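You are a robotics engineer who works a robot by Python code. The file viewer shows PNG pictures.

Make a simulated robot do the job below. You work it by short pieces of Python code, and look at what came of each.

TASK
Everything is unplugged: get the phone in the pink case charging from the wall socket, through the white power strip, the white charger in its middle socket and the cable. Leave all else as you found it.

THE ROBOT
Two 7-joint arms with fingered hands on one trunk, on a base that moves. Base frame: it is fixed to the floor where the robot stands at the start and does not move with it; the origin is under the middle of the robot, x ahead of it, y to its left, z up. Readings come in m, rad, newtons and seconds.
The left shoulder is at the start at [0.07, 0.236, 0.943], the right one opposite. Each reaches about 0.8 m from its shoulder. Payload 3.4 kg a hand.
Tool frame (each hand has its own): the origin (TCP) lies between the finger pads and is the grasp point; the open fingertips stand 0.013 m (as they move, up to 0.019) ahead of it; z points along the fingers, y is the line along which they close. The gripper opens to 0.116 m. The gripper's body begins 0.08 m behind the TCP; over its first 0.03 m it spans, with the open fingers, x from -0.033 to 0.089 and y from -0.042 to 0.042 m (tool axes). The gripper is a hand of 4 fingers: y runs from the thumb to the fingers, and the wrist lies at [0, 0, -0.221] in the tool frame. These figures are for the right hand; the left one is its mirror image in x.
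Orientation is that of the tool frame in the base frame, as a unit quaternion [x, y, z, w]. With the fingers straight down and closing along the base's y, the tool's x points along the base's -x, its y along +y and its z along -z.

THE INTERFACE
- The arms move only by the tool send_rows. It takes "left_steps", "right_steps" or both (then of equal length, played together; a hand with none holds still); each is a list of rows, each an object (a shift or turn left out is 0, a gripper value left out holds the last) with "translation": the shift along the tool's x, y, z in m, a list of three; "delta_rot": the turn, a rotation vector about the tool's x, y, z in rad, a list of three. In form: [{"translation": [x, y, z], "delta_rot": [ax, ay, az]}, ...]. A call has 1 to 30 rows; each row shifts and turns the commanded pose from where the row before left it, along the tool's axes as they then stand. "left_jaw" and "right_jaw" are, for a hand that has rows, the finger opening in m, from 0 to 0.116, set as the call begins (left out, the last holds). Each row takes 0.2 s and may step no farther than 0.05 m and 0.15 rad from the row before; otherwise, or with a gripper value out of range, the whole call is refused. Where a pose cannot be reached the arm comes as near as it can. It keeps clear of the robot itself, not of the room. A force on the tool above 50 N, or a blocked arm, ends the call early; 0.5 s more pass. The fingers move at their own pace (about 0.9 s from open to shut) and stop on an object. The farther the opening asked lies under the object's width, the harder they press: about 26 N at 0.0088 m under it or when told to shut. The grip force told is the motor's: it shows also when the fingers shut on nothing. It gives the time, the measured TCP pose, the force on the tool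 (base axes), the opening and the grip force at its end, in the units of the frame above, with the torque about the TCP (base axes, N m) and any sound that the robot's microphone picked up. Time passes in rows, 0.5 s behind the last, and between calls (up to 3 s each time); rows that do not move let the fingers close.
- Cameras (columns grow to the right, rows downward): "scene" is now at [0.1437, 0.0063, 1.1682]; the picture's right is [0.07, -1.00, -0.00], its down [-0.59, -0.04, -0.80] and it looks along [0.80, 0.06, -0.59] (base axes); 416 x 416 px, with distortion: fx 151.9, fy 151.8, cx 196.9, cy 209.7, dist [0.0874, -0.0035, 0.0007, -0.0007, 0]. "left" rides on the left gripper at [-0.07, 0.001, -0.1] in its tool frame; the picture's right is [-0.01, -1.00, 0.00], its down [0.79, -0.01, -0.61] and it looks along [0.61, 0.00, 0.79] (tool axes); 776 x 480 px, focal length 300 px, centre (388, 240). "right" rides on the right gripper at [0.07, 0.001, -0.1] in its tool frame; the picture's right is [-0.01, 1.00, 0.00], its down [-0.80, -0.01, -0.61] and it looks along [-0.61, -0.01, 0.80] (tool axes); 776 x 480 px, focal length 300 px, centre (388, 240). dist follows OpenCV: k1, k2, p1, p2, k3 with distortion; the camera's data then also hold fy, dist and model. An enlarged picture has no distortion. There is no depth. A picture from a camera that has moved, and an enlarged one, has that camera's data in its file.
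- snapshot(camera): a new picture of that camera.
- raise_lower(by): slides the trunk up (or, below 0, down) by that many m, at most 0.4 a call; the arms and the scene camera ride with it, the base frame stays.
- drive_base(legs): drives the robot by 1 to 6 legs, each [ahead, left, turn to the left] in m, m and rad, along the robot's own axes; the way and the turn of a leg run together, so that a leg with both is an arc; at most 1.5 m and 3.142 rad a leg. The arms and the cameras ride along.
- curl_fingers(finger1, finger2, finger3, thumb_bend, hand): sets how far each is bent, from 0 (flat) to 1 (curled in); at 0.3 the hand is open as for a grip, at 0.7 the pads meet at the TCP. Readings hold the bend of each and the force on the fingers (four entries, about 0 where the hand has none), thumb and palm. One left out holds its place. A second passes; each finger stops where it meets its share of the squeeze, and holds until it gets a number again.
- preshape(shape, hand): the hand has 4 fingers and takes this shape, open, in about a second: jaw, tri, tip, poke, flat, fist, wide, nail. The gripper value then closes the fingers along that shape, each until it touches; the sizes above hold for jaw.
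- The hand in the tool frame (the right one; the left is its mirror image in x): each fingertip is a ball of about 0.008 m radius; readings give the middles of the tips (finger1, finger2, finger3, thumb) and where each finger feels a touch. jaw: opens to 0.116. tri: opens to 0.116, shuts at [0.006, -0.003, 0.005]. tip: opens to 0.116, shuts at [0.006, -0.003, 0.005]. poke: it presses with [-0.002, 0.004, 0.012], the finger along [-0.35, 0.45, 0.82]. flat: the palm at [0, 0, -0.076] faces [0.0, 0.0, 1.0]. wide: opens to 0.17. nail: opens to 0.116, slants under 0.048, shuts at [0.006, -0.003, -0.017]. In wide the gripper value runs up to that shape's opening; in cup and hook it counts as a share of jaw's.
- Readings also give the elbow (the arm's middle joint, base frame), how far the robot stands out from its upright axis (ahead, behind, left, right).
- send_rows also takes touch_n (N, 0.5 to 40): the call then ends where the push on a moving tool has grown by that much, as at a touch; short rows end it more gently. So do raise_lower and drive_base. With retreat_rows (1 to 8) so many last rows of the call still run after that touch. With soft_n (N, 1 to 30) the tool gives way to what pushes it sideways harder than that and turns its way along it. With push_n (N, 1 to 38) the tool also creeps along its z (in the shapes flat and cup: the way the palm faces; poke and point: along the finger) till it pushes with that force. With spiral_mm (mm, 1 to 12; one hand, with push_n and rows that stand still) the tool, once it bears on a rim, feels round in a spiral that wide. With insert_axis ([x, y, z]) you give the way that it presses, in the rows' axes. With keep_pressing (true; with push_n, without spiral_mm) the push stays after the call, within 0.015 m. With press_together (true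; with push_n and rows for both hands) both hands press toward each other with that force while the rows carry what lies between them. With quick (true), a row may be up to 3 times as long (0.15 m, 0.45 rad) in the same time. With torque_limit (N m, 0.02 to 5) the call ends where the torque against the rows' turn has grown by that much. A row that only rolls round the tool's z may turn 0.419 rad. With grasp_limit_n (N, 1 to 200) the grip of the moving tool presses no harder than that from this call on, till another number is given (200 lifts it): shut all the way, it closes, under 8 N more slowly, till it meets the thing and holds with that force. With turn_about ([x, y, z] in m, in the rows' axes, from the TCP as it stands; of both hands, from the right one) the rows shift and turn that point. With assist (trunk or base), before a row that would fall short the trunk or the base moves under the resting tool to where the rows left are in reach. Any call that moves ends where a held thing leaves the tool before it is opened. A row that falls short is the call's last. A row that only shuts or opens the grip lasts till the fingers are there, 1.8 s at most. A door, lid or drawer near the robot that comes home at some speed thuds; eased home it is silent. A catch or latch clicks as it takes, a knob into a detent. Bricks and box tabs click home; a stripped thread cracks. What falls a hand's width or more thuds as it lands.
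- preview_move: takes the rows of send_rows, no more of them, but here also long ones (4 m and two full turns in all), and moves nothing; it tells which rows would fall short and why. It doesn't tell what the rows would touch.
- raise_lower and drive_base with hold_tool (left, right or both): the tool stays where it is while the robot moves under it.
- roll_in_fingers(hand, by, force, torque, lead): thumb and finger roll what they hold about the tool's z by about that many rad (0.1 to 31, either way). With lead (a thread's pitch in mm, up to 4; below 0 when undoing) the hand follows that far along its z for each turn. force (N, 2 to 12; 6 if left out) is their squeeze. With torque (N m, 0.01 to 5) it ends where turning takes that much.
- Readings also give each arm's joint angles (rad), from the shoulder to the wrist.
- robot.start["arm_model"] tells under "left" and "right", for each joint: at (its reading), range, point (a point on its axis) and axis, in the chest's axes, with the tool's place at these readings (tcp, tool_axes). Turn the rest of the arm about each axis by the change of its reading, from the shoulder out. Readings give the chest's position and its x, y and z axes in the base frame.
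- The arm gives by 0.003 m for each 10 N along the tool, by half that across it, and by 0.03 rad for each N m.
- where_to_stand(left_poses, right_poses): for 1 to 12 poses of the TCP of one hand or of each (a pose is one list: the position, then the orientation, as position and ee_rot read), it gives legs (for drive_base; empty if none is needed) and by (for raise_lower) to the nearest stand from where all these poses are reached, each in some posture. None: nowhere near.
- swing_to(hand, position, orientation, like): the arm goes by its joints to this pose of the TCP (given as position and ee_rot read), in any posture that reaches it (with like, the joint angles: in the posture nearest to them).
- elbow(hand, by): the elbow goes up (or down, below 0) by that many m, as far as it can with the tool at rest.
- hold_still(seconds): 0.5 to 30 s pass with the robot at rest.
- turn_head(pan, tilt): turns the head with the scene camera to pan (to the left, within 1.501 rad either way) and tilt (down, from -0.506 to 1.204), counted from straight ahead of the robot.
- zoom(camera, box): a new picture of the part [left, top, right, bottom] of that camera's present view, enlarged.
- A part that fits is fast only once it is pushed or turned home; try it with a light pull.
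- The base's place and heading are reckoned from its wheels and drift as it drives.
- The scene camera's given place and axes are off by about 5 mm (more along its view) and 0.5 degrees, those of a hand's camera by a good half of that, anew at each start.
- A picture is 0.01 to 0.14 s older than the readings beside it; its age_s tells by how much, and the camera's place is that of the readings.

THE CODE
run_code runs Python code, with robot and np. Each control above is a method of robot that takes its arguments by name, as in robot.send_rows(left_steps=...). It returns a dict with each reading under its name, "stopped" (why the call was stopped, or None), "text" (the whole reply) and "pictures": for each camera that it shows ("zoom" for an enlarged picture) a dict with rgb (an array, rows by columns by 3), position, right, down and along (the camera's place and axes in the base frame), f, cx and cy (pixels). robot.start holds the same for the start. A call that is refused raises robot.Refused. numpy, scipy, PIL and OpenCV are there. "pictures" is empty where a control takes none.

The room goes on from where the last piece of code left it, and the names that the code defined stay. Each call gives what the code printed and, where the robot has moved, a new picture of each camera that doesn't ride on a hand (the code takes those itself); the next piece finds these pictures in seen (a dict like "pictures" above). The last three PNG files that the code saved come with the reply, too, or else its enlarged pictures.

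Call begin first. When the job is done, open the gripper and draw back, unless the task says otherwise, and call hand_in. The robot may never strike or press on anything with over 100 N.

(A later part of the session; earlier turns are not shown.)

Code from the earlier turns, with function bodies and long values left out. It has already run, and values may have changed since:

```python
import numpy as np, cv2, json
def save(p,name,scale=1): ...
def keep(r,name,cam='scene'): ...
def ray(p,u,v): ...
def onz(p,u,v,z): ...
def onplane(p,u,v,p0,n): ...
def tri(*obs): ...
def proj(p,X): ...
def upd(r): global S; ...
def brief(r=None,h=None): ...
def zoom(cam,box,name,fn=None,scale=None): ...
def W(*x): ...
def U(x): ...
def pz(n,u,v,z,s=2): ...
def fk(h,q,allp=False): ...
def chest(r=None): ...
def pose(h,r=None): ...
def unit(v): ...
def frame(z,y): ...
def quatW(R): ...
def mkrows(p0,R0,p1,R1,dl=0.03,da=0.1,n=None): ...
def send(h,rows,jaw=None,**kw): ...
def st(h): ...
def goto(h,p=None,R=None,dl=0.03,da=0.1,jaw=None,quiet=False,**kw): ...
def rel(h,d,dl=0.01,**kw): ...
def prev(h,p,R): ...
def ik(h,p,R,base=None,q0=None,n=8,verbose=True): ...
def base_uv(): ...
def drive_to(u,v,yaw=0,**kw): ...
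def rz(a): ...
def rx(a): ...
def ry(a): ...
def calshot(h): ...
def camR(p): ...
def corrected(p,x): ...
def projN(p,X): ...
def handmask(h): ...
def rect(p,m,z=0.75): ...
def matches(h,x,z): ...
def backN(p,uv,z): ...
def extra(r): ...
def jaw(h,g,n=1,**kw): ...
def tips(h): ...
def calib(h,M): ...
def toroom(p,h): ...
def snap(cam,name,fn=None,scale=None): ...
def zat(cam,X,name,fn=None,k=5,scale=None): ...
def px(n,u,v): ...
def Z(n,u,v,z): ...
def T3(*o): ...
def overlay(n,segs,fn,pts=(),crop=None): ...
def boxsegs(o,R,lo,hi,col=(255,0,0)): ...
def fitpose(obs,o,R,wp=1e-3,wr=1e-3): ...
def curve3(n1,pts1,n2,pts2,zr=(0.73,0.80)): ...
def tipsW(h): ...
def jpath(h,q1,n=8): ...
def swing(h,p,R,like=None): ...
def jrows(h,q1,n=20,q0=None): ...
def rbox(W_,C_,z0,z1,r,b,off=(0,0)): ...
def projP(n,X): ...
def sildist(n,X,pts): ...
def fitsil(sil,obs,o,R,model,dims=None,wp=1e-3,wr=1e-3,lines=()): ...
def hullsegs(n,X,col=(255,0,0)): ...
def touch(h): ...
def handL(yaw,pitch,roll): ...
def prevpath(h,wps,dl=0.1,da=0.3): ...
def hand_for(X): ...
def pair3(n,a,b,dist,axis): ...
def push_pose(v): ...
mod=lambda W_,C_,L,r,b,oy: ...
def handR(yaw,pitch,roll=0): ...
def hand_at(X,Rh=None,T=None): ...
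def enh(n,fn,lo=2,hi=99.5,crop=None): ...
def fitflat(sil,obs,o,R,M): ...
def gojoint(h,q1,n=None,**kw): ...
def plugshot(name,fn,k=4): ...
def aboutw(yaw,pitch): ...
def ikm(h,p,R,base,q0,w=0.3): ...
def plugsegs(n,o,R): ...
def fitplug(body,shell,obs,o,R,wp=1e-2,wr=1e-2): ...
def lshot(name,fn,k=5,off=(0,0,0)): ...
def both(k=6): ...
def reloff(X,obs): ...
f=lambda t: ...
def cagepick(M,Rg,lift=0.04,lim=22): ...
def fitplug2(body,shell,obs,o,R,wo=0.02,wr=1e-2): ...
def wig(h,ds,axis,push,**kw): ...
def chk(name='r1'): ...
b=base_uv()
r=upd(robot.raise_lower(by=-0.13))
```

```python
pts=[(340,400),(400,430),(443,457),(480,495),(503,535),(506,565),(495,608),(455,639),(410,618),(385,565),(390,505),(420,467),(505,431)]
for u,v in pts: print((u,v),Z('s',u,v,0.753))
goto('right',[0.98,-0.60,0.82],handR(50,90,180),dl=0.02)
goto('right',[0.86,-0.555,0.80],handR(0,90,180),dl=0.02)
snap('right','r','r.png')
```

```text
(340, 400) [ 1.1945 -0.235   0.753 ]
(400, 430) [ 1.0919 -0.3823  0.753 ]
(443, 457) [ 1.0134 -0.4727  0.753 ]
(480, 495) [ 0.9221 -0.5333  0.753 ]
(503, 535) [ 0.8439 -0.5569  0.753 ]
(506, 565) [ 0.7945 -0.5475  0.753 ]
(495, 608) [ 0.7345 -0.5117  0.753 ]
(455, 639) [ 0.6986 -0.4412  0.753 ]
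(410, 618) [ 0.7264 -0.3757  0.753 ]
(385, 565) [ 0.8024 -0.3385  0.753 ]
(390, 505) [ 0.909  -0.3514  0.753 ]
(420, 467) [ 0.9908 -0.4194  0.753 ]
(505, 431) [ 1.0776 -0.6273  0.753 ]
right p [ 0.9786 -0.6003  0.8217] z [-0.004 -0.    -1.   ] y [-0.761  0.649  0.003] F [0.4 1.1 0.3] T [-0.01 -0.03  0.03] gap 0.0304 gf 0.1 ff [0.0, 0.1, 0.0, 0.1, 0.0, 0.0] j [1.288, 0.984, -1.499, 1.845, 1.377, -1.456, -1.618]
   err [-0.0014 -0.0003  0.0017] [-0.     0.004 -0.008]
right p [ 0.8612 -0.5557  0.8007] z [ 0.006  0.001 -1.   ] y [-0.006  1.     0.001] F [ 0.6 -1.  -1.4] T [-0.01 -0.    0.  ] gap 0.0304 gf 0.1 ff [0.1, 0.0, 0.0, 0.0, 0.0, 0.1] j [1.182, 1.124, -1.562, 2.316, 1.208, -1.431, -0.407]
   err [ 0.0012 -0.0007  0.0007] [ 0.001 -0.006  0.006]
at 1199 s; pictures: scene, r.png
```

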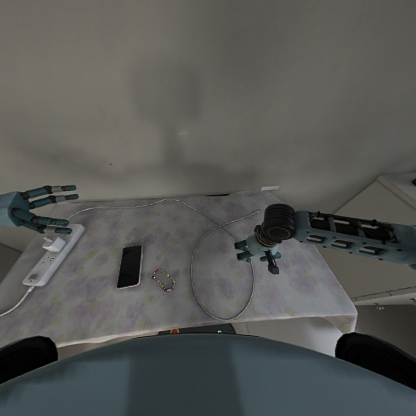

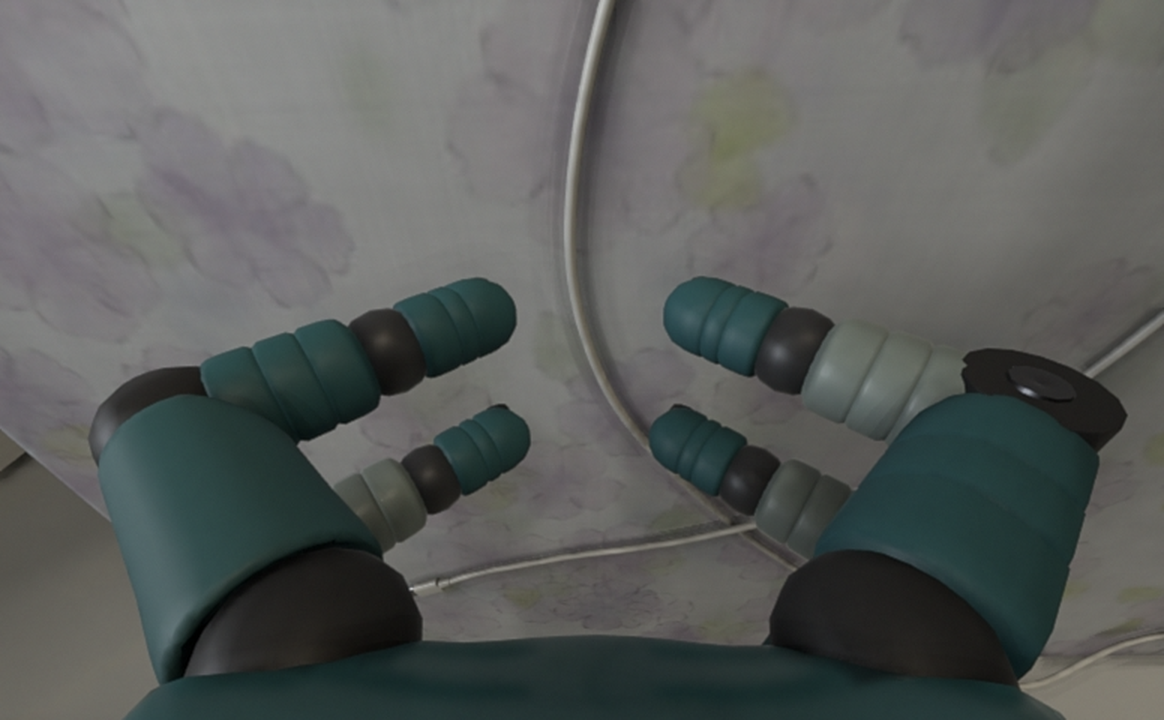

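```python
a=Z('r',570,230,0.753); b=Z('r',580,320,0.753); print(a,b)
M=(a+b)/2; yaw=np.degrees(np.arctan2(*(b-a)[[1,0]])); print(M,yaw)
cagepick(M,handR(yaw,90,180),lift=0.012)
snap('right','r','r.png')
```

```text
[ 0.8477 -0.562   0.753 ] [ 0.8824 -0.5588  0.753 ]
[ 0.865  -0.5604  0.753 ] 5.128082503357446
STOPPED: stopped in row 5 (right hand): the force on the tool changed by as much as was asked; the commanded pose now lies on the row's line, as far along as the tool got
  >> stopped in row 5 (right hand): the force on the tool changed by as much as was asked; the commanded pose now lies on the row's line, as far along as the tool got
right p [ 0.8653 -0.5579  0.7412] z [-0.006 -0.001 -1.   ] y [-0.088  0.996 -0.   ] F [0.  0.4 1.2] T [ 0.03 -0.    0.01] gap 0.02 gf 0.0 ff [0.0, 0.1, 0.0, 0.0, 0.0, 0.1] j [1.082, 1.065, -1.628, 2.185, 1.089, -1.323, -0.518]
right p [ 0.8665 -0.5575  0.7529] z [-0.006 -0.001 -1.   ] y [-0.088  0.996 -0.   ] F [-0.8 -0.4 -0.3] T [ 0.02  0.01 -0.02] gap 0.0 gf 22.2 ff [0.1, 0.0, 0.0, 0.1, 0.1, 0.0] j [1.096, 1.073, -1.611, 2.206, 1.112, -1.347, -0.517]
[]
at 1208 s; pictures: scene, r0.png, r.png
```

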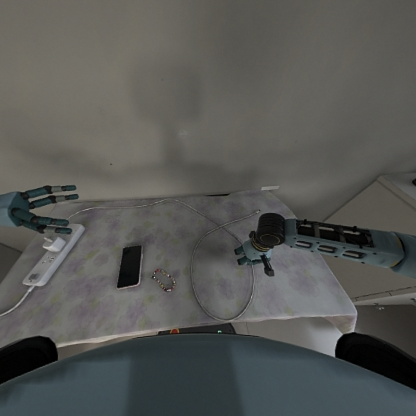

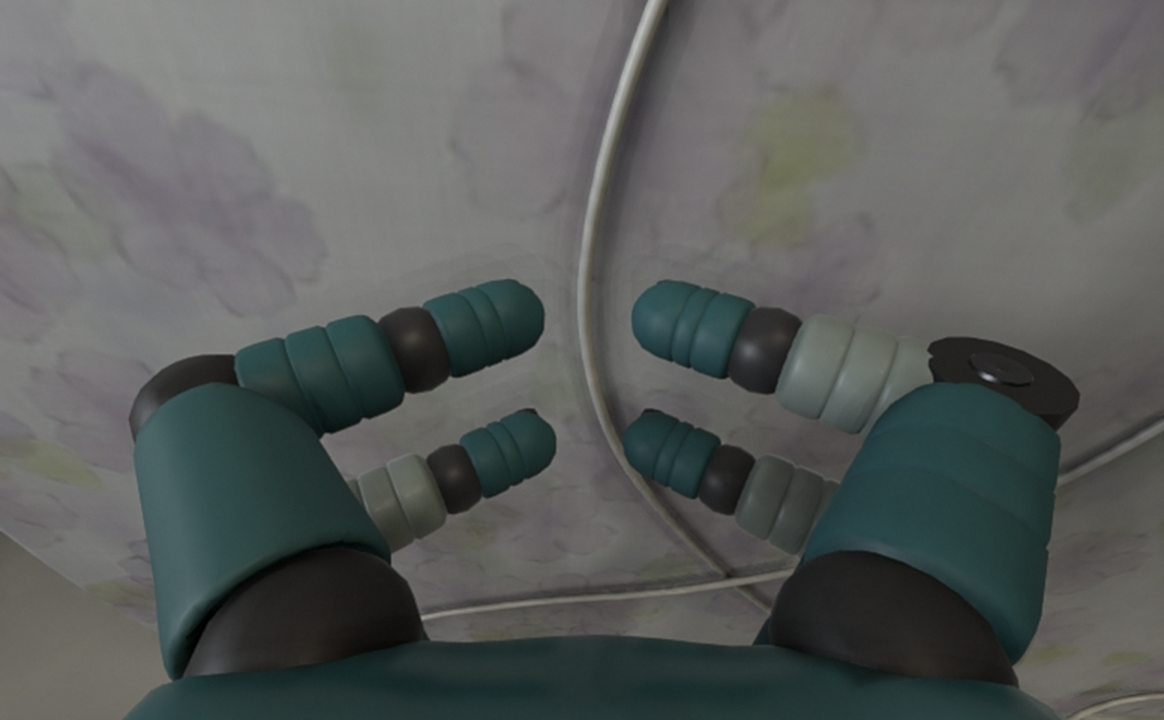

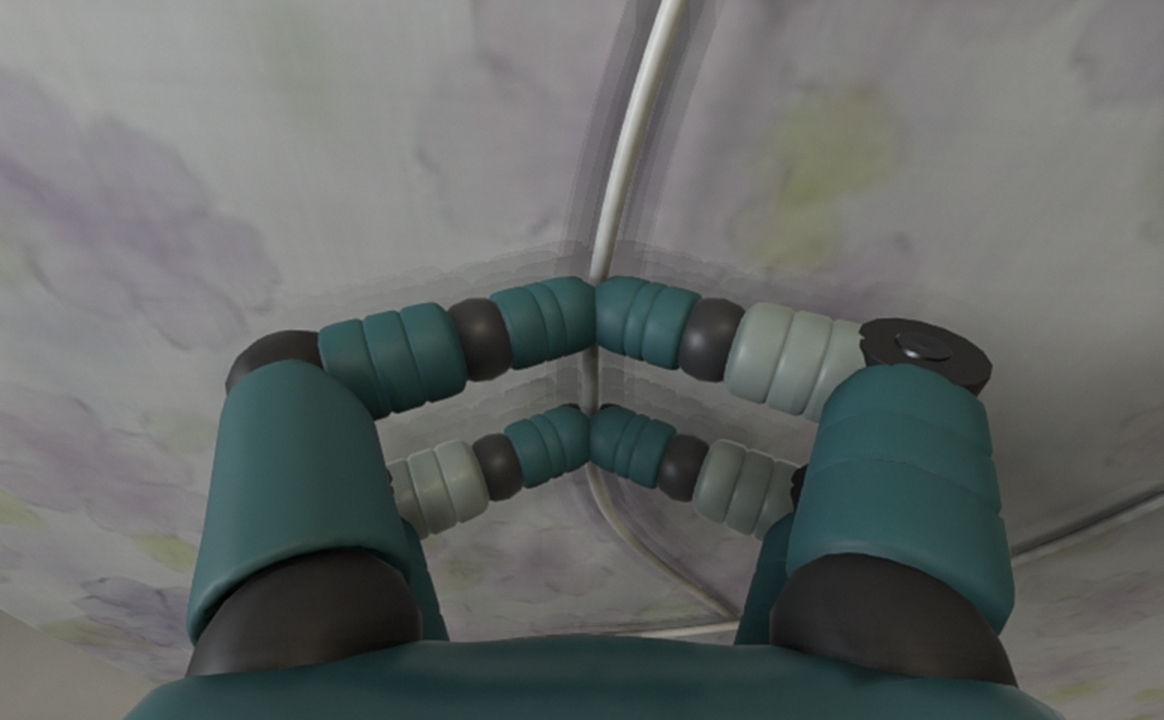

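```python
goto('right',[0.91,-0.66,0.753],handR(15,90,180),dl=0.008,da=0.05)
snap('scene','s0','s0.png')
goto('right',[0.96,-0.75,0.753],handR(20,90,180),dl=0.008,da=0.05)
snap('scene','s','s.png'); snap('left','l','l.png')
```

```text
right p [ 0.9107 -0.662   0.7524] z [ 0.001  0.002 -1.   ] y [-0.259  0.966  0.002] F [ 0.4  0.6 -0.5] T [0.02 0.   0.02] gap 0.0 gf 22.3 ff [0.0, 0.0, 0.1, 0.0, 0.0, 0.1] j [1.119, 1.26, -1.566, 2.007, 1.255, -1.243, -1.082]
   err [ 0.0007 -0.002  -0.0006] [ 0.002 -0.001  0.   ]
right p [ 0.9596 -0.7502  0.753 ] z [ 0.003  0.005 -1.   ] y [-0.336  0.942  0.004] F [ 0.2  0.1 -1.3] T [-0.02 -0.    0.03] gap 0.0 gf 21.2 ff [0.1, 0.0, 0.0, 0.1, 0.0, 0.1] j [1.133, 1.251, -1.51, 1.679, 1.393, -1.23, -1.51]
   err [-0.0004 -0.0002  0.    ] [ 0.005 -0.003 -0.007]
at 1214 s; pictures: scene, s0.png, s.png, l.png
```

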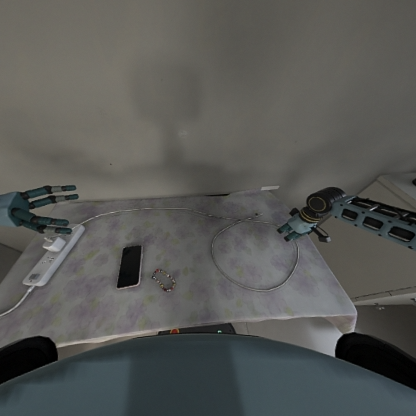

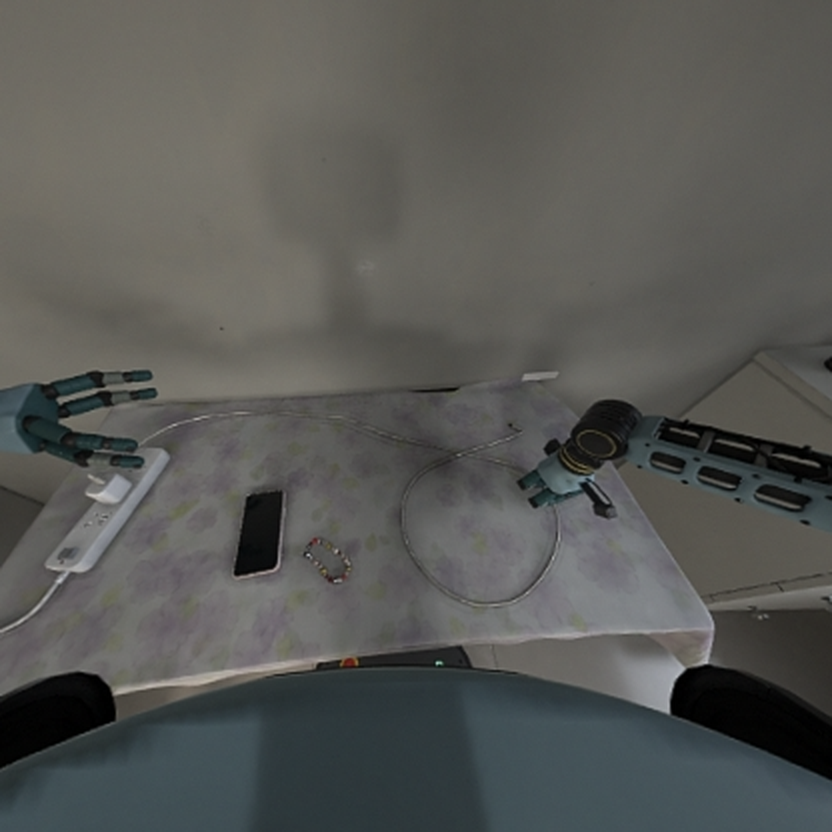

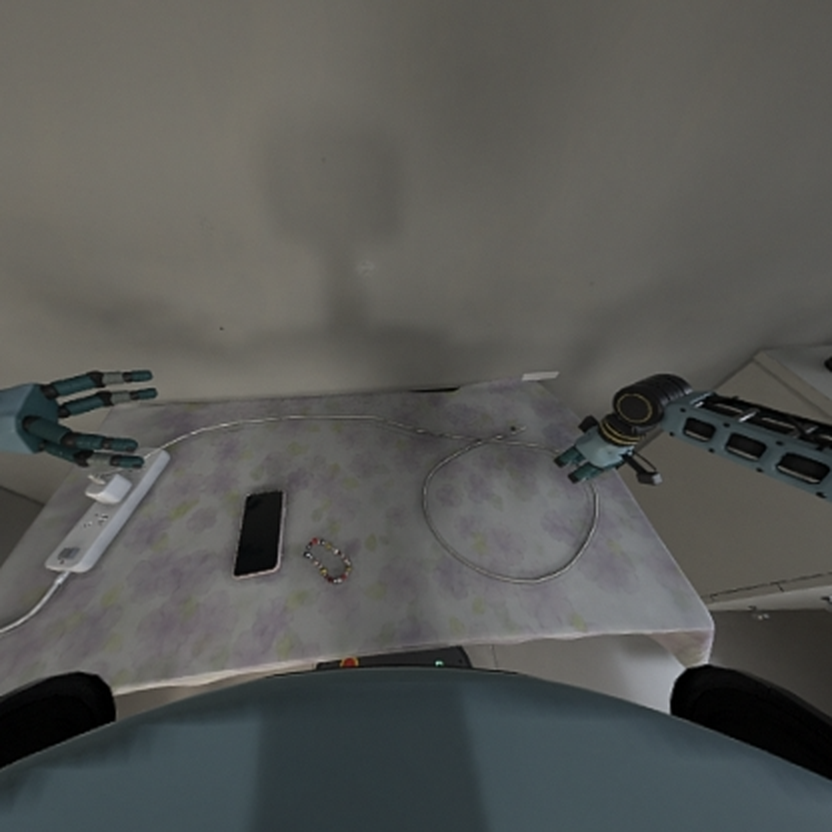

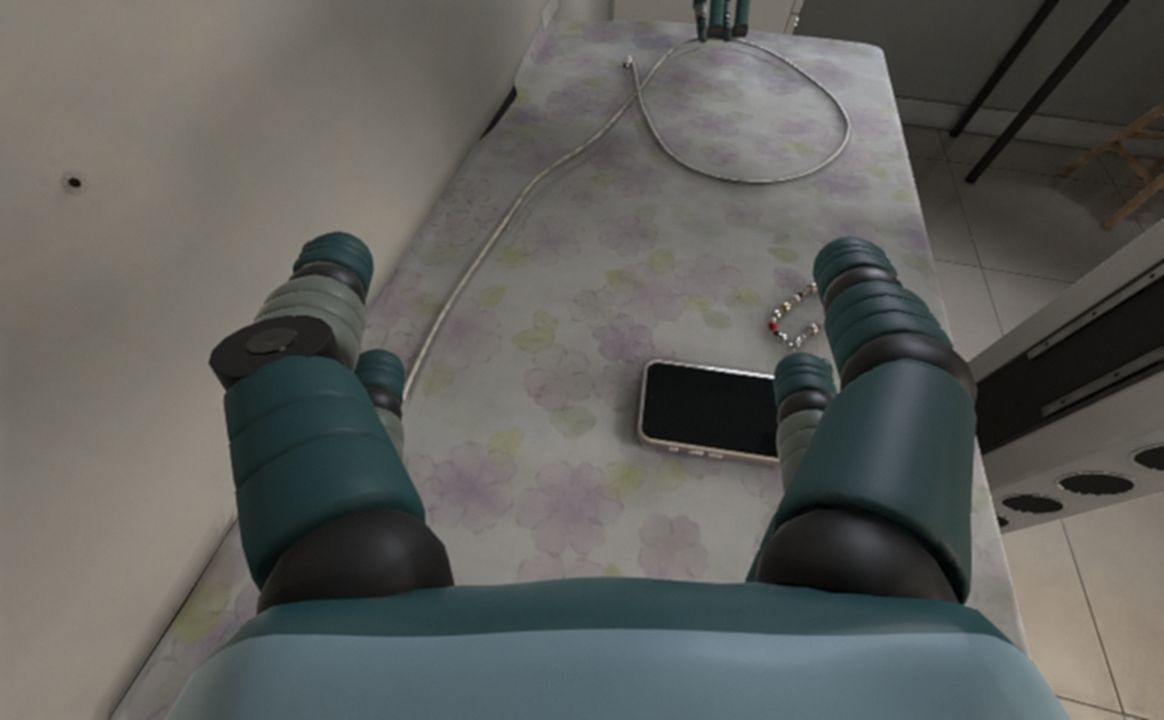

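```python
rel('right',(0,0,-0.014),dl=0.002,touch_n=2.5)
jaw('right',0.035,4)
rel('right',(0,0,0.05),dl=0.007)
goto('right',[1.03,-0.63,0.83],handR(0,90,180),dl=0.02)
snap('scene','s','s.png'); snap('right','r','r.png')
```

```text
STOPPED: stopped in row 7 (right hand): the force on the tool changed by as much as was asked; the commanded pose now lies on the row's line, as far along as the tool got
  >> stopped in row 7 (right hand): the force on the tool changed by as much as was asked; the commanded pose now lies on the row's line, as far along as the tool got
right p [ 0.9585 -0.7491  0.743 ] z [ 0.003  0.003 -1.   ] y [-0.336  0.942  0.002] F [-0.5  0.5  1.4] T [-0.01  0.02  0.03] gap 0.0 gf 22.4 ff [0.0, 0.0, 0.0, 0.1, 0.1, 0.0] j [1.11, 1.239, -1.515, 1.662, 1.381, -1.203, -1.51]
right p [ 0.9594 -0.7489  0.7922] z [ 0.004  0.001 -1.   ] y [-0.336  0.942 -0.   ] F [ 0.4  0.1 -0.8] T [ 0.   -0.02  0.04] gap 0.0349 gf 0.0 ff [0.1, 0.1, 0.1, 0.0, 0.0, 0.0] j [1.173, 1.295, -1.454, 1.742, 1.417, -1.321, -1.504]
right p [ 1.0298 -0.63    0.828 ] z [-0.002 -0.    -1.   ] y [-0.008  1.    -0.   ] F [-0.3 -0.4 -0.2] T [0.   0.04 0.  ] gap 0.0349 gf 0.1 ff [0.0, 0.0, 0.0, 0.1, 0.1, 0.0] j [1.292, 0.904, -1.428, 1.595, 1.398, -1.497, -0.941]
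   err [-0.0002  0.     -0.002 ] [-0.     0.002  0.008]
at 1223 s; pictures: scene, s.png, r.png
```

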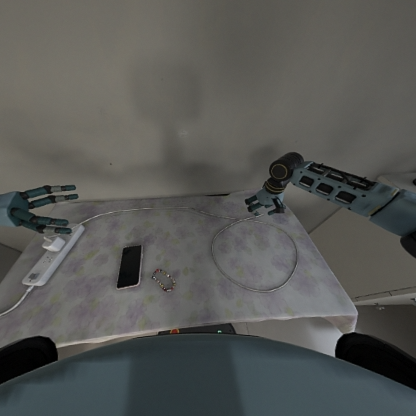

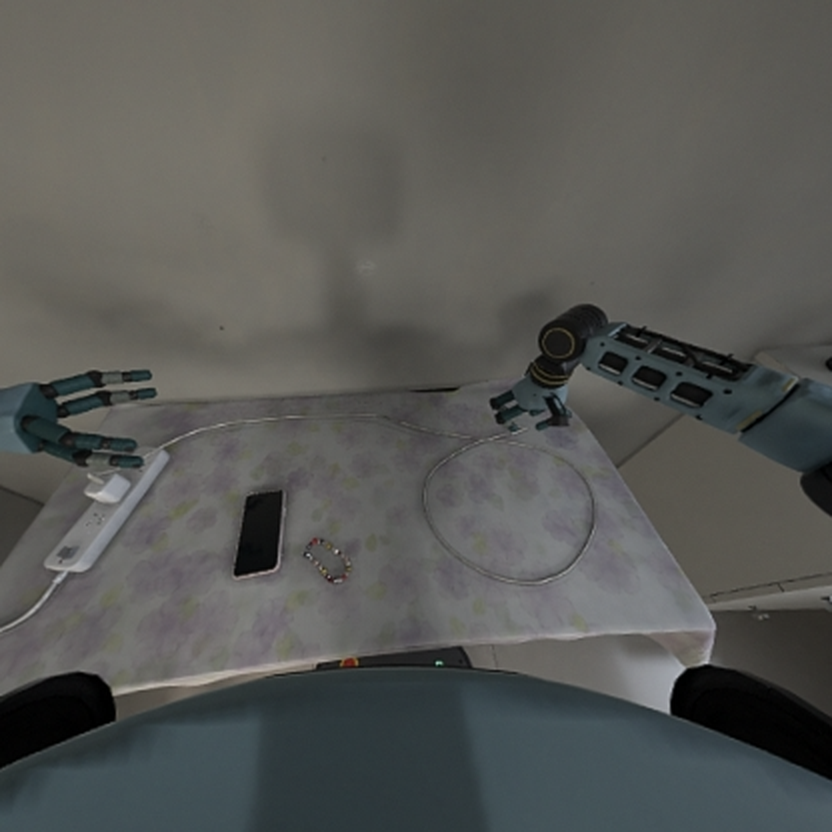

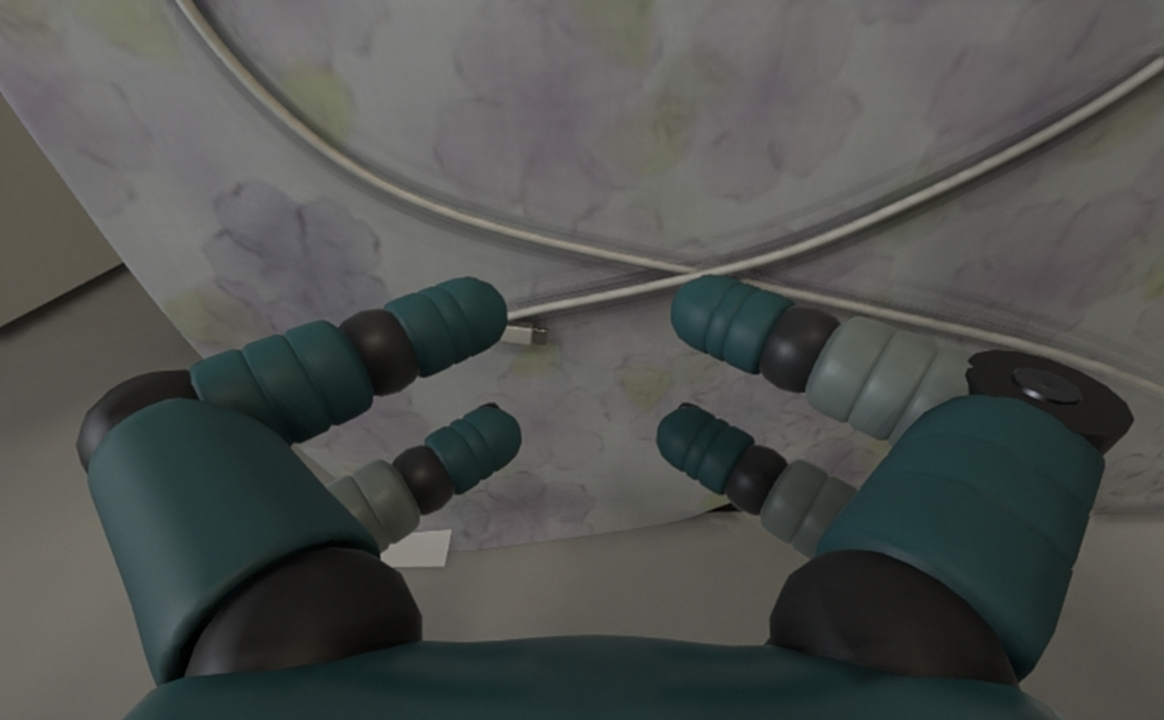

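```python
for u,v in [(510,315),(700,272),(830,235),(930,195),(1050,132),(525,335),(545,338)]: print((u,v),Z('r',u,v,0.754))
a=Z('r',960,181,0.754); b=Z('r',860,224,0.754); M=(a+b)/2; yaw=np.degrees(np.arctan2(*(b-a)[[1,0]])); print(M,yaw)
goto('right',[M[0],M[1],0.79],handR(yaw,90,180),dl=0.02,jaw=0.02)
snap('right','r','r.png')
```

```text
(510, 315) [ 1.0668 -0.6628  0.754 ]
(700, 272) [ 1.046  -0.5832  0.754 ]
(830, 235) [ 1.0302 -0.5354  0.754 ]
(930, 195) [ 1.0149 -0.5039  0.754 ]
(1050, 132) [ 0.9939 -0.4733  0.754 ]
(525, 335) [ 1.0773 -0.657   0.754 ]
(545, 338) [ 1.0789 -0.6481  0.754 ]
[ 1.0179 -0.5105  0.754 ] -62.09658522733213
right p [ 1.0171 -0.5104  0.7924] z [-0.004 -0.003 -1.   ] y [ 0.884  0.467 -0.004] F [-0.1  0.1  0. ] T [ 0.   -0.02  0.01] gap 0.0192 gf 0.2 ff [0.1, 0.0, 0.0, 0.1, 0.0, 0.0] j [1.196, 0.641, -1.421, 1.611, 1.269, -1.506, 0.426]
   err [-0.0008  0.0001  0.0024] [-0.003  0.004 -0.001]
at 1225 s; pictures: scene, r.png
```

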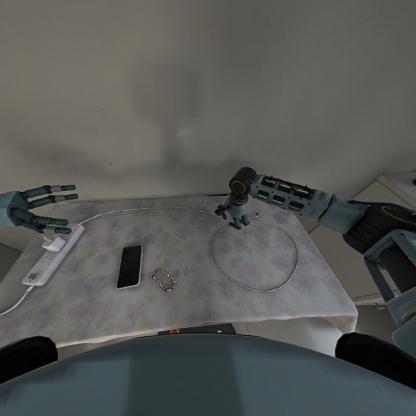

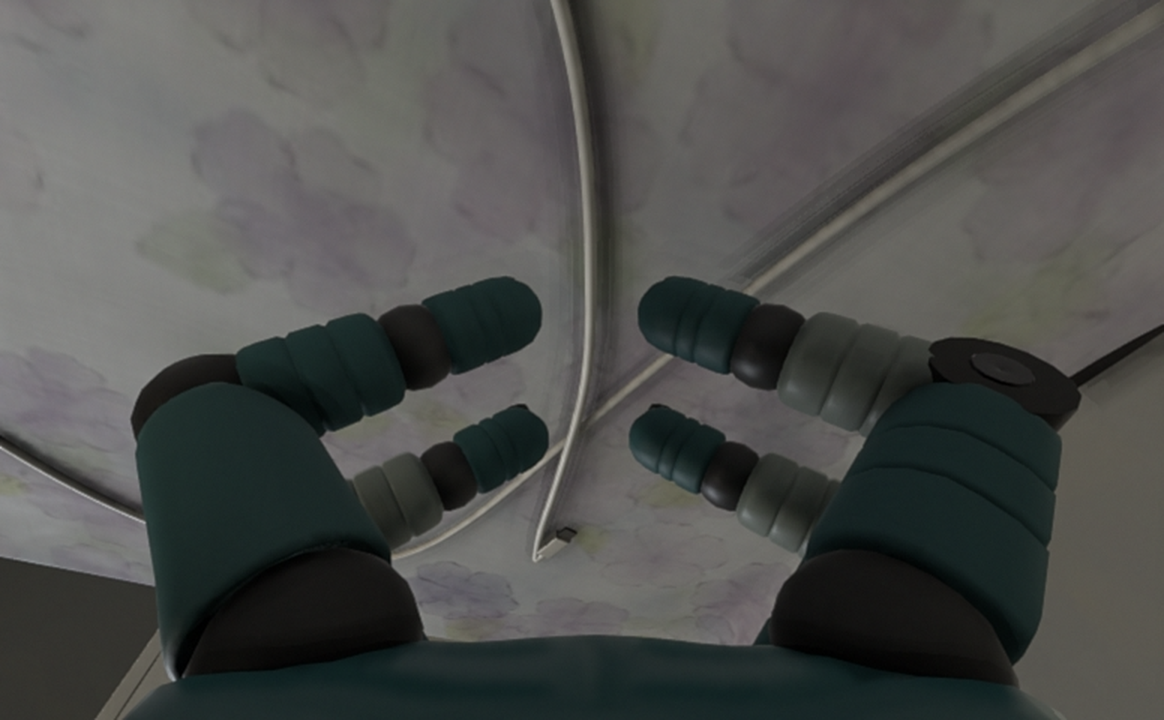

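```python
Rg=handR(yaw,90,180); M2=M+Rg@[0.005,0,0]
cagepick(M2,Rg,lift=0.07)
snap('right','r','r.png'); zat('left',[1.06,-0.63,0.79],'l','l.png',k=5)
```

```text
STOPPED: stopped in row 5 (right hand): the force on the tool changed by as much as was asked; the commanded pose now lies on the row's line, as far along as the tool got
  >> stopped in row 5 (right hand): the force on the tool changed by as much as was asked; the commanded pose now lies on the row's line, as far along as the tool got
right p [ 1.0153 -0.5065  0.7422] z [ 0.005 -0.004 -1.   ] y [0.884 0.467 0.002] F [0.2 0.5 1.2] T [ 0.04 -0.02 -0.01] gap 0.0207 gf 0.1 ff [0.0, 0.0, 0.0, 0.0, 0.0, 0.1] j [1.112, 0.599, -1.464, 1.527, 1.192, -1.4, 0.408]
right p [ 1.018  -0.5068  0.8111] z [ 0.005 -0.003 -1.   ] y [0.885 0.465 0.004] F [-0.1 -0.8 -0.5] T [0.01 0.03 0.01] gap 0.0 gf 21.5 ff [0.1, 0.0, 0.0, 0.1, 0.0, 0.0] j [1.201, 0.639, -1.388, 1.635, 1.265, -1.546, 0.442]
[]
at 1237 s; pictures: scene, r0.png, r.png, l.png
```

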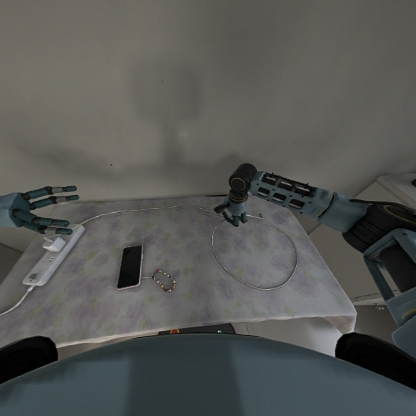

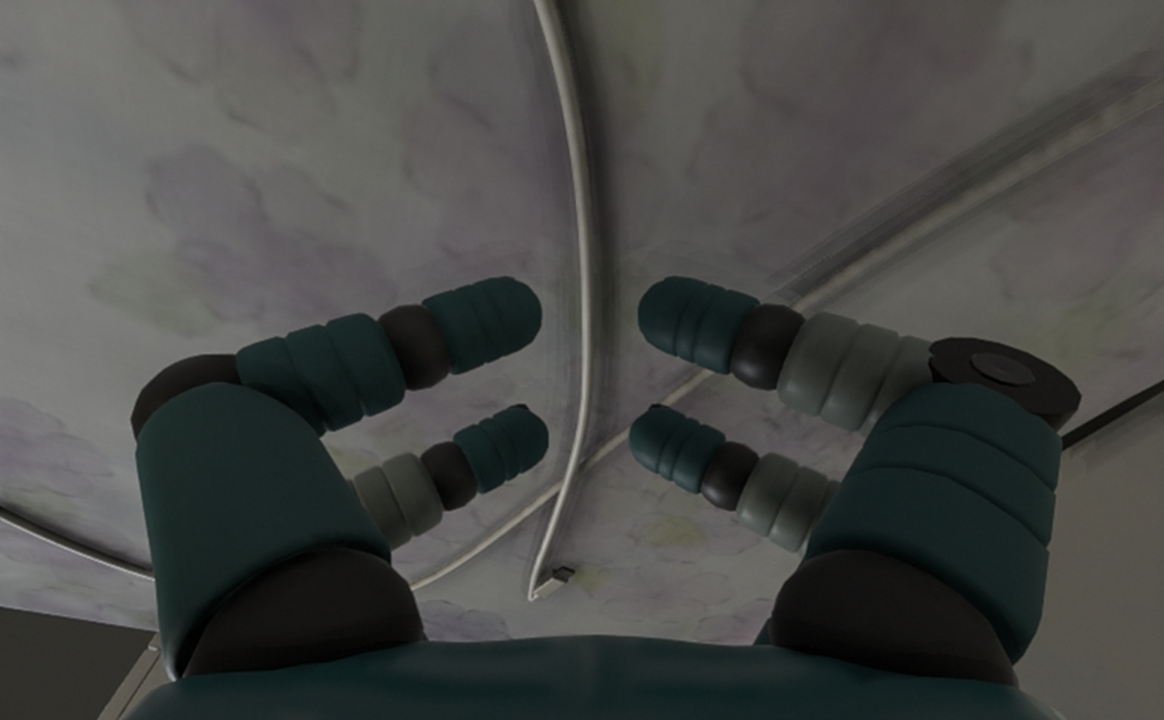

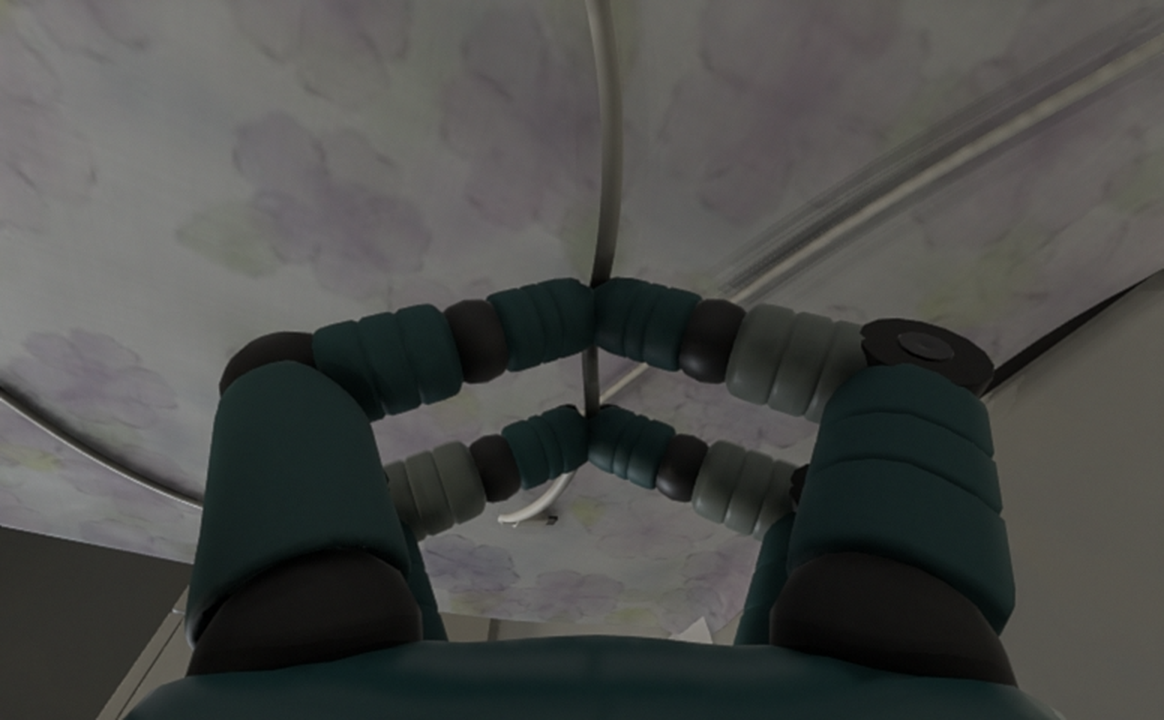

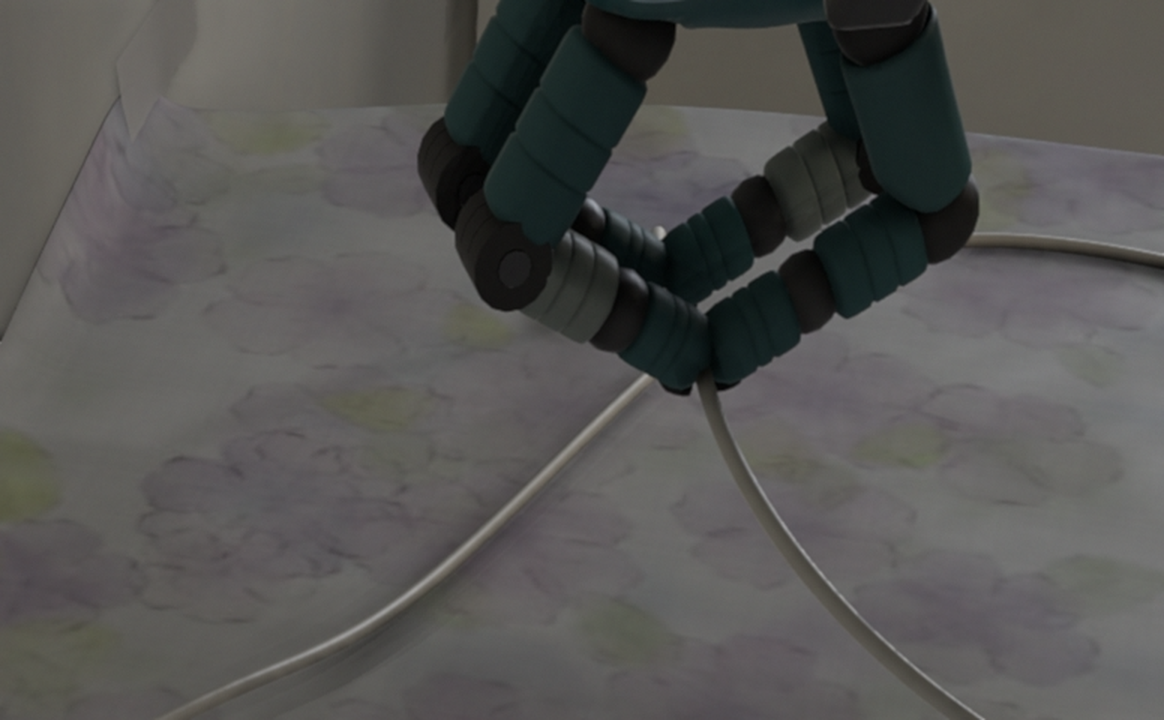

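```python
goto('right',[0.99,-0.45,0.85],handR(-35,90,180),dl=0.01,da=0.06)
goto('right',[0.94,-0.39,0.85],handR(0,90,180),dl=0.01,da=0.06)
snap('right','r','r.png'); zat('left',[1.05,-0.39,0.81],'l','l.png',k=3); snap('scene','s','s.png')
```

```text
right p [ 0.9866 -0.451   0.8493] z [-0.003  0.003 -1.   ] y [0.572 0.82  0.   ] F [ 0.6  0.  -1.2] T [0.   0.   0.02] gap 0.0 gf 22.0 ff [0.0, 0.0, 0.1, 0.1, 0.0, 0.0] j [1.285, 0.553, -1.41, 1.74, 1.335, -1.614, 0.152]
   err [-0.0034 -0.001  -0.0007] [0.003 0.003 0.002]
right p [ 0.9429 -0.39    0.8505] z [ 0.004 -0.002 -1.   ] y [ 0.     1.    -0.002] F [-0.1  0.8 -0.2] T [ 0.01  0.01 -0.03] gap 0.0 gf 21.9 ff [0.1, 0.0, 0.1, 0.0, 0.0, 0.0] j [1.297, 0.422, -1.461, 1.829, 1.323, -1.628, -0.234]
   err [ 0.0029 -0.      0.0005] [-0.002 -0.004 -0.   ]
at 1242 s; pictures: scene, r.png, l.png, s.png
```

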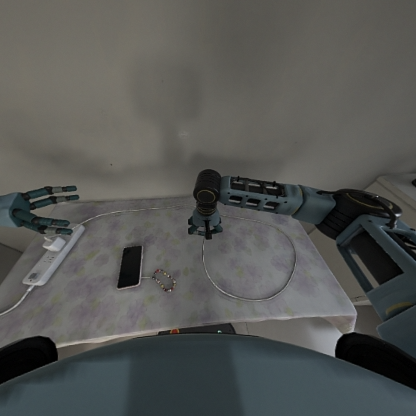

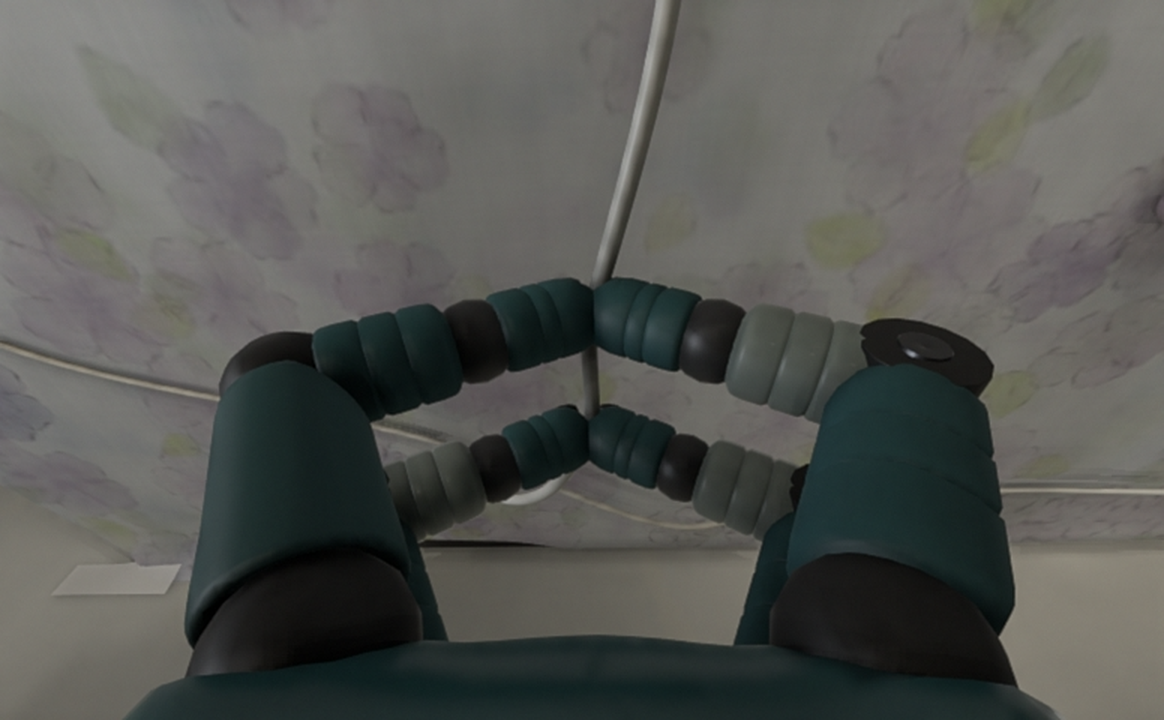

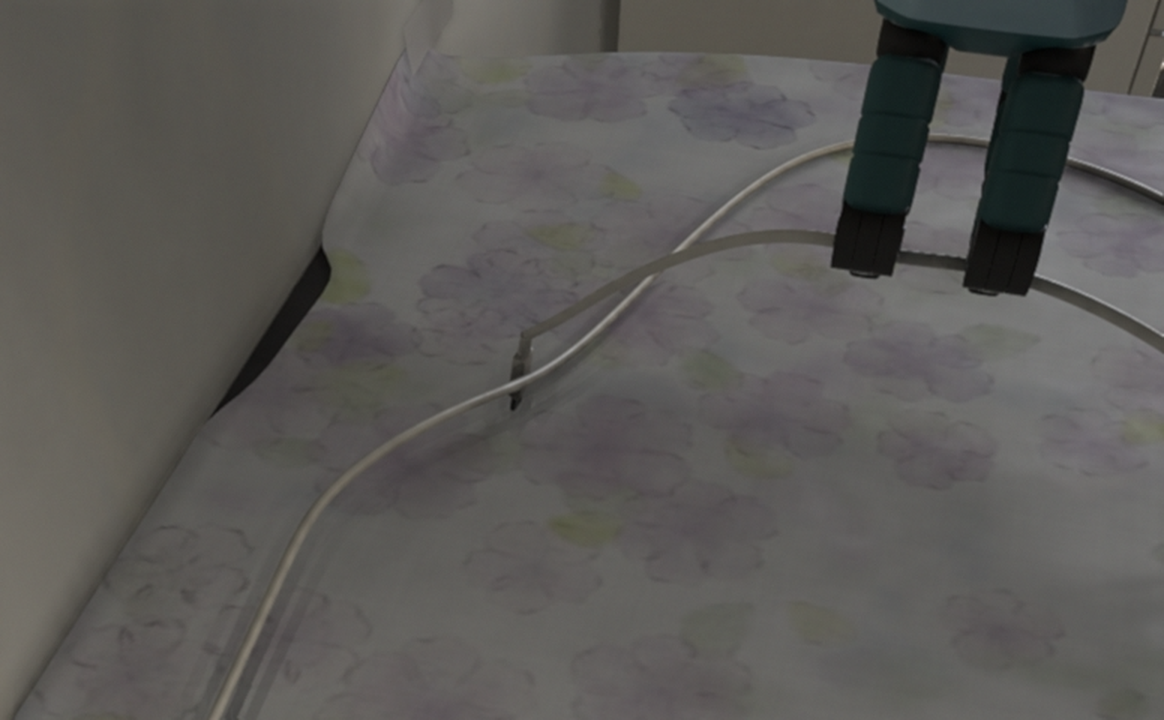

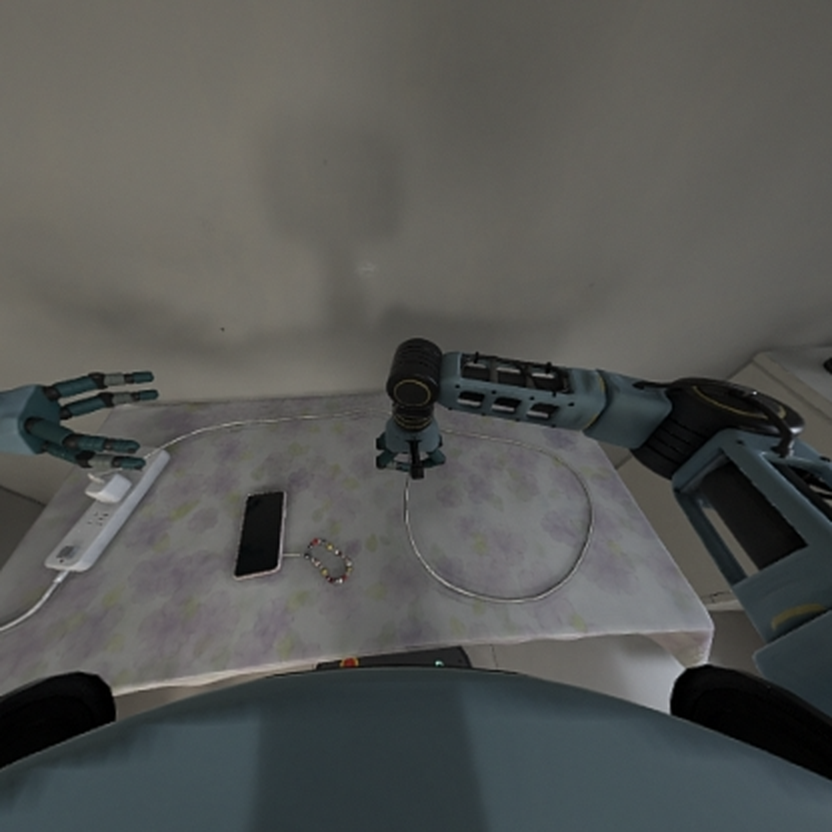

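```python
goto('right',[0.945,-0.39,0.90],handR(0,90,180),dl=0.008,da=0.06)
zat('left',[1.05,-0.39,0.82],'l','l.png',k=3); snap('right','r','r.png')
```

```text
right p [ 0.9434 -0.3886  0.9013] z [-0.008 -0.003 -1.   ] y [ 0.     1.    -0.003] F [-0.6 -0.1  0.2] T [-0.05  0.    0.01] gap 0.0 gf 22.5 ff [0.1, 0.0, 0.0, 0.1, 0.0, 0.0] j [1.379, 0.41, -1.396, 1.827, 1.428, -1.71, -0.229]
   err [-0.0016  0.0014  0.0013] [-0.003  0.008 -0.   ]
at 1245 s; pictures: scene, l.png, r.png
```

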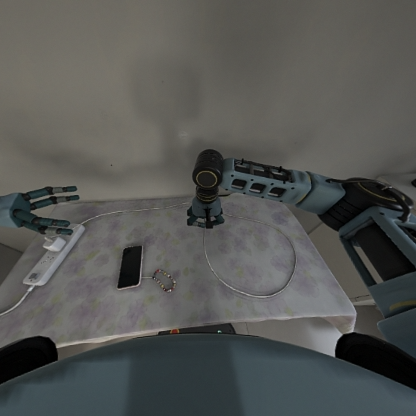

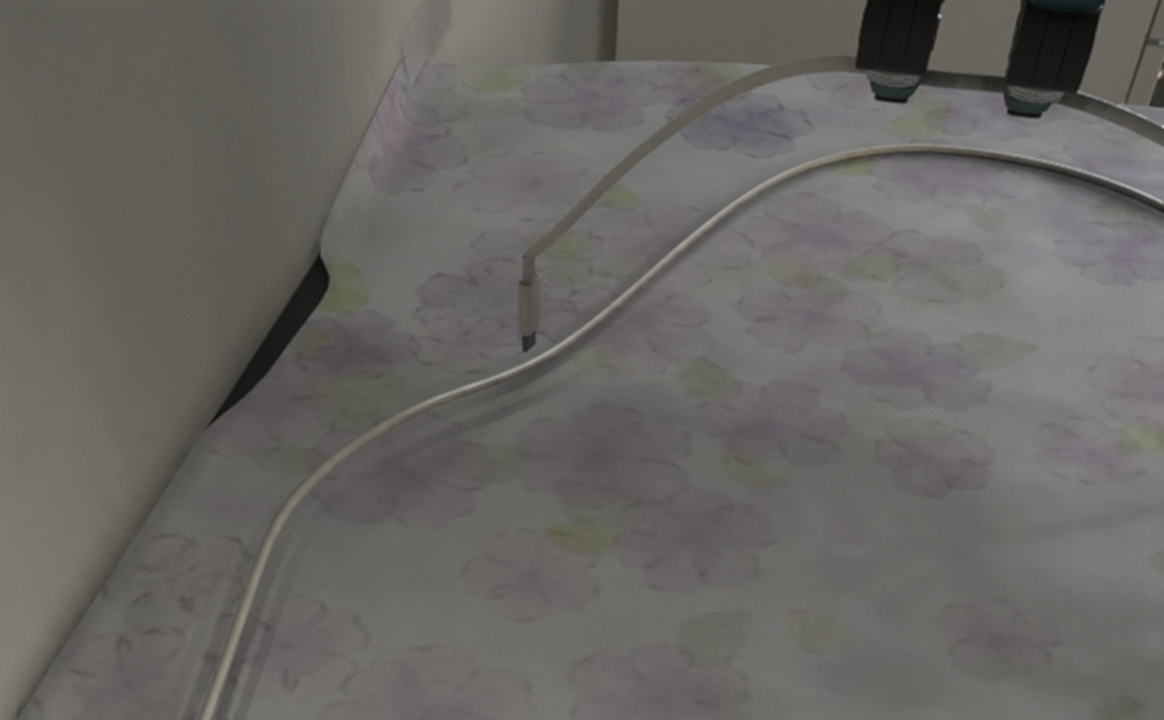

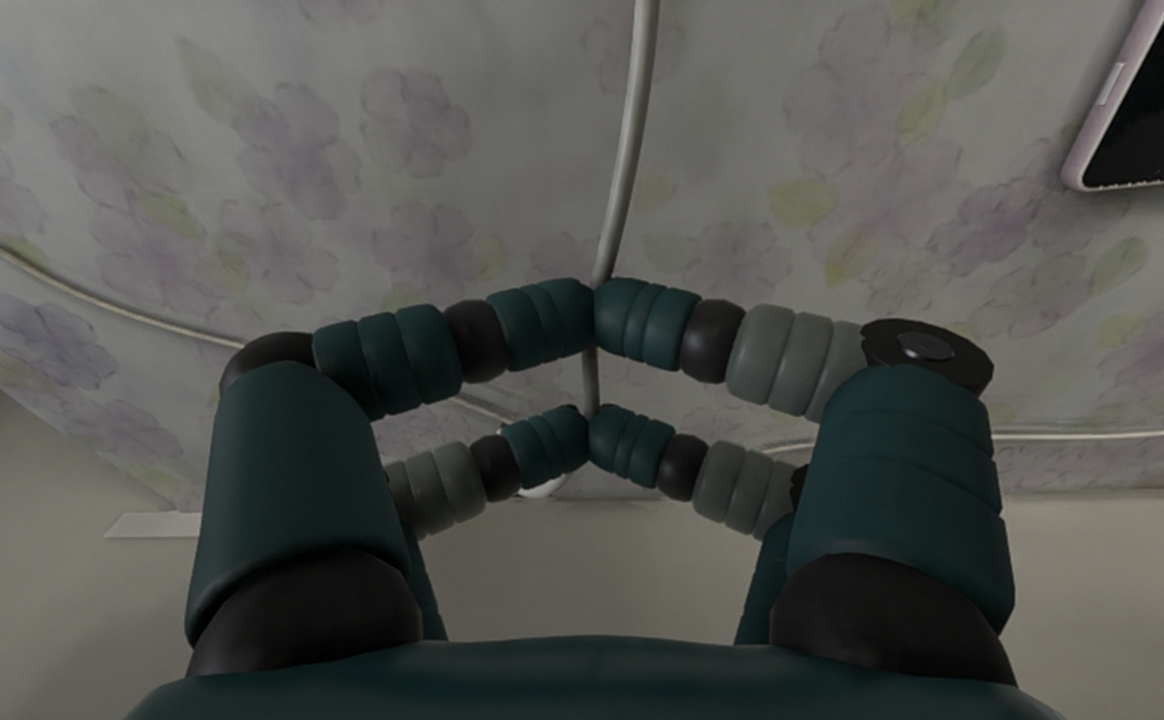

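```python
goto('right',[0.935,-0.345,0.90],handR(15,90,180),dl=0.008,da=0.06)
zat('left',[1.05,-0.35,0.80],'l0','l0.png',k=3)
goto('right',[0.935,-0.345,0.87],handR(15,90,180),dl=0.006,da=0.06)
goto('right',[0.905,-0.353,0.84],handR(15,90,180),dl=0.005,da=0.06)
zat('left',[1.03,-0.35,0.78],'l','l.png',k=3)
```

```text
right p [ 0.9352 -0.3443  0.8992] z [ 0.004  0.001 -1.   ] y [-0.263  0.965 -0.   ] F [-0.7  0.7  0. ] T [-0.02 -0.04  0.03] gap 0.0 gf 21.6 ff [0.0, 0.0, 0.0, 0.1, 0.0, 0.1] j [1.389, 0.271, -1.421, 1.763, 1.41, -1.698, -0.417]
   err [ 0.0002  0.0007 -0.0008] [ 0.001 -0.004  0.004]
right p [ 0.9348 -0.3449  0.8694] z [ 0.004 -0.001 -1.   ] y [-0.253  0.967 -0.002] F [ 0.  -0.2 -1.2] T [ 0.02  0.   -0.01] gap 0.0 gf 21.8 ff [0.1, 0.0, 0.1, 0.1, 0.0, 0.0] j [1.34, 0.278, -1.461, 1.754, 1.356, -1.651, -0.419]
   err [-0.0002  0.0001 -0.0006] [-0.001 -0.004 -0.006]
right p [ 0.9051 -0.3547  0.8415] z [-0.006  0.001 -1.   ] y [-0.263  0.965  0.002] F [-0.1  0.2  1.2] T [-0.01  0.01  0.03] gap 0.0 gf 21.8 ff [0.0, 0.0, 0.1, 0.1, 0.0, 0.0] j [1.281, 0.326, -1.508, 1.866, 1.302, -1.618, -0.36]
   err [ 0.0001 -0.0017  0.0015] [0.001 0.006 0.004]
at 1253 s; pictures: scene, l0.png, l.png
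```

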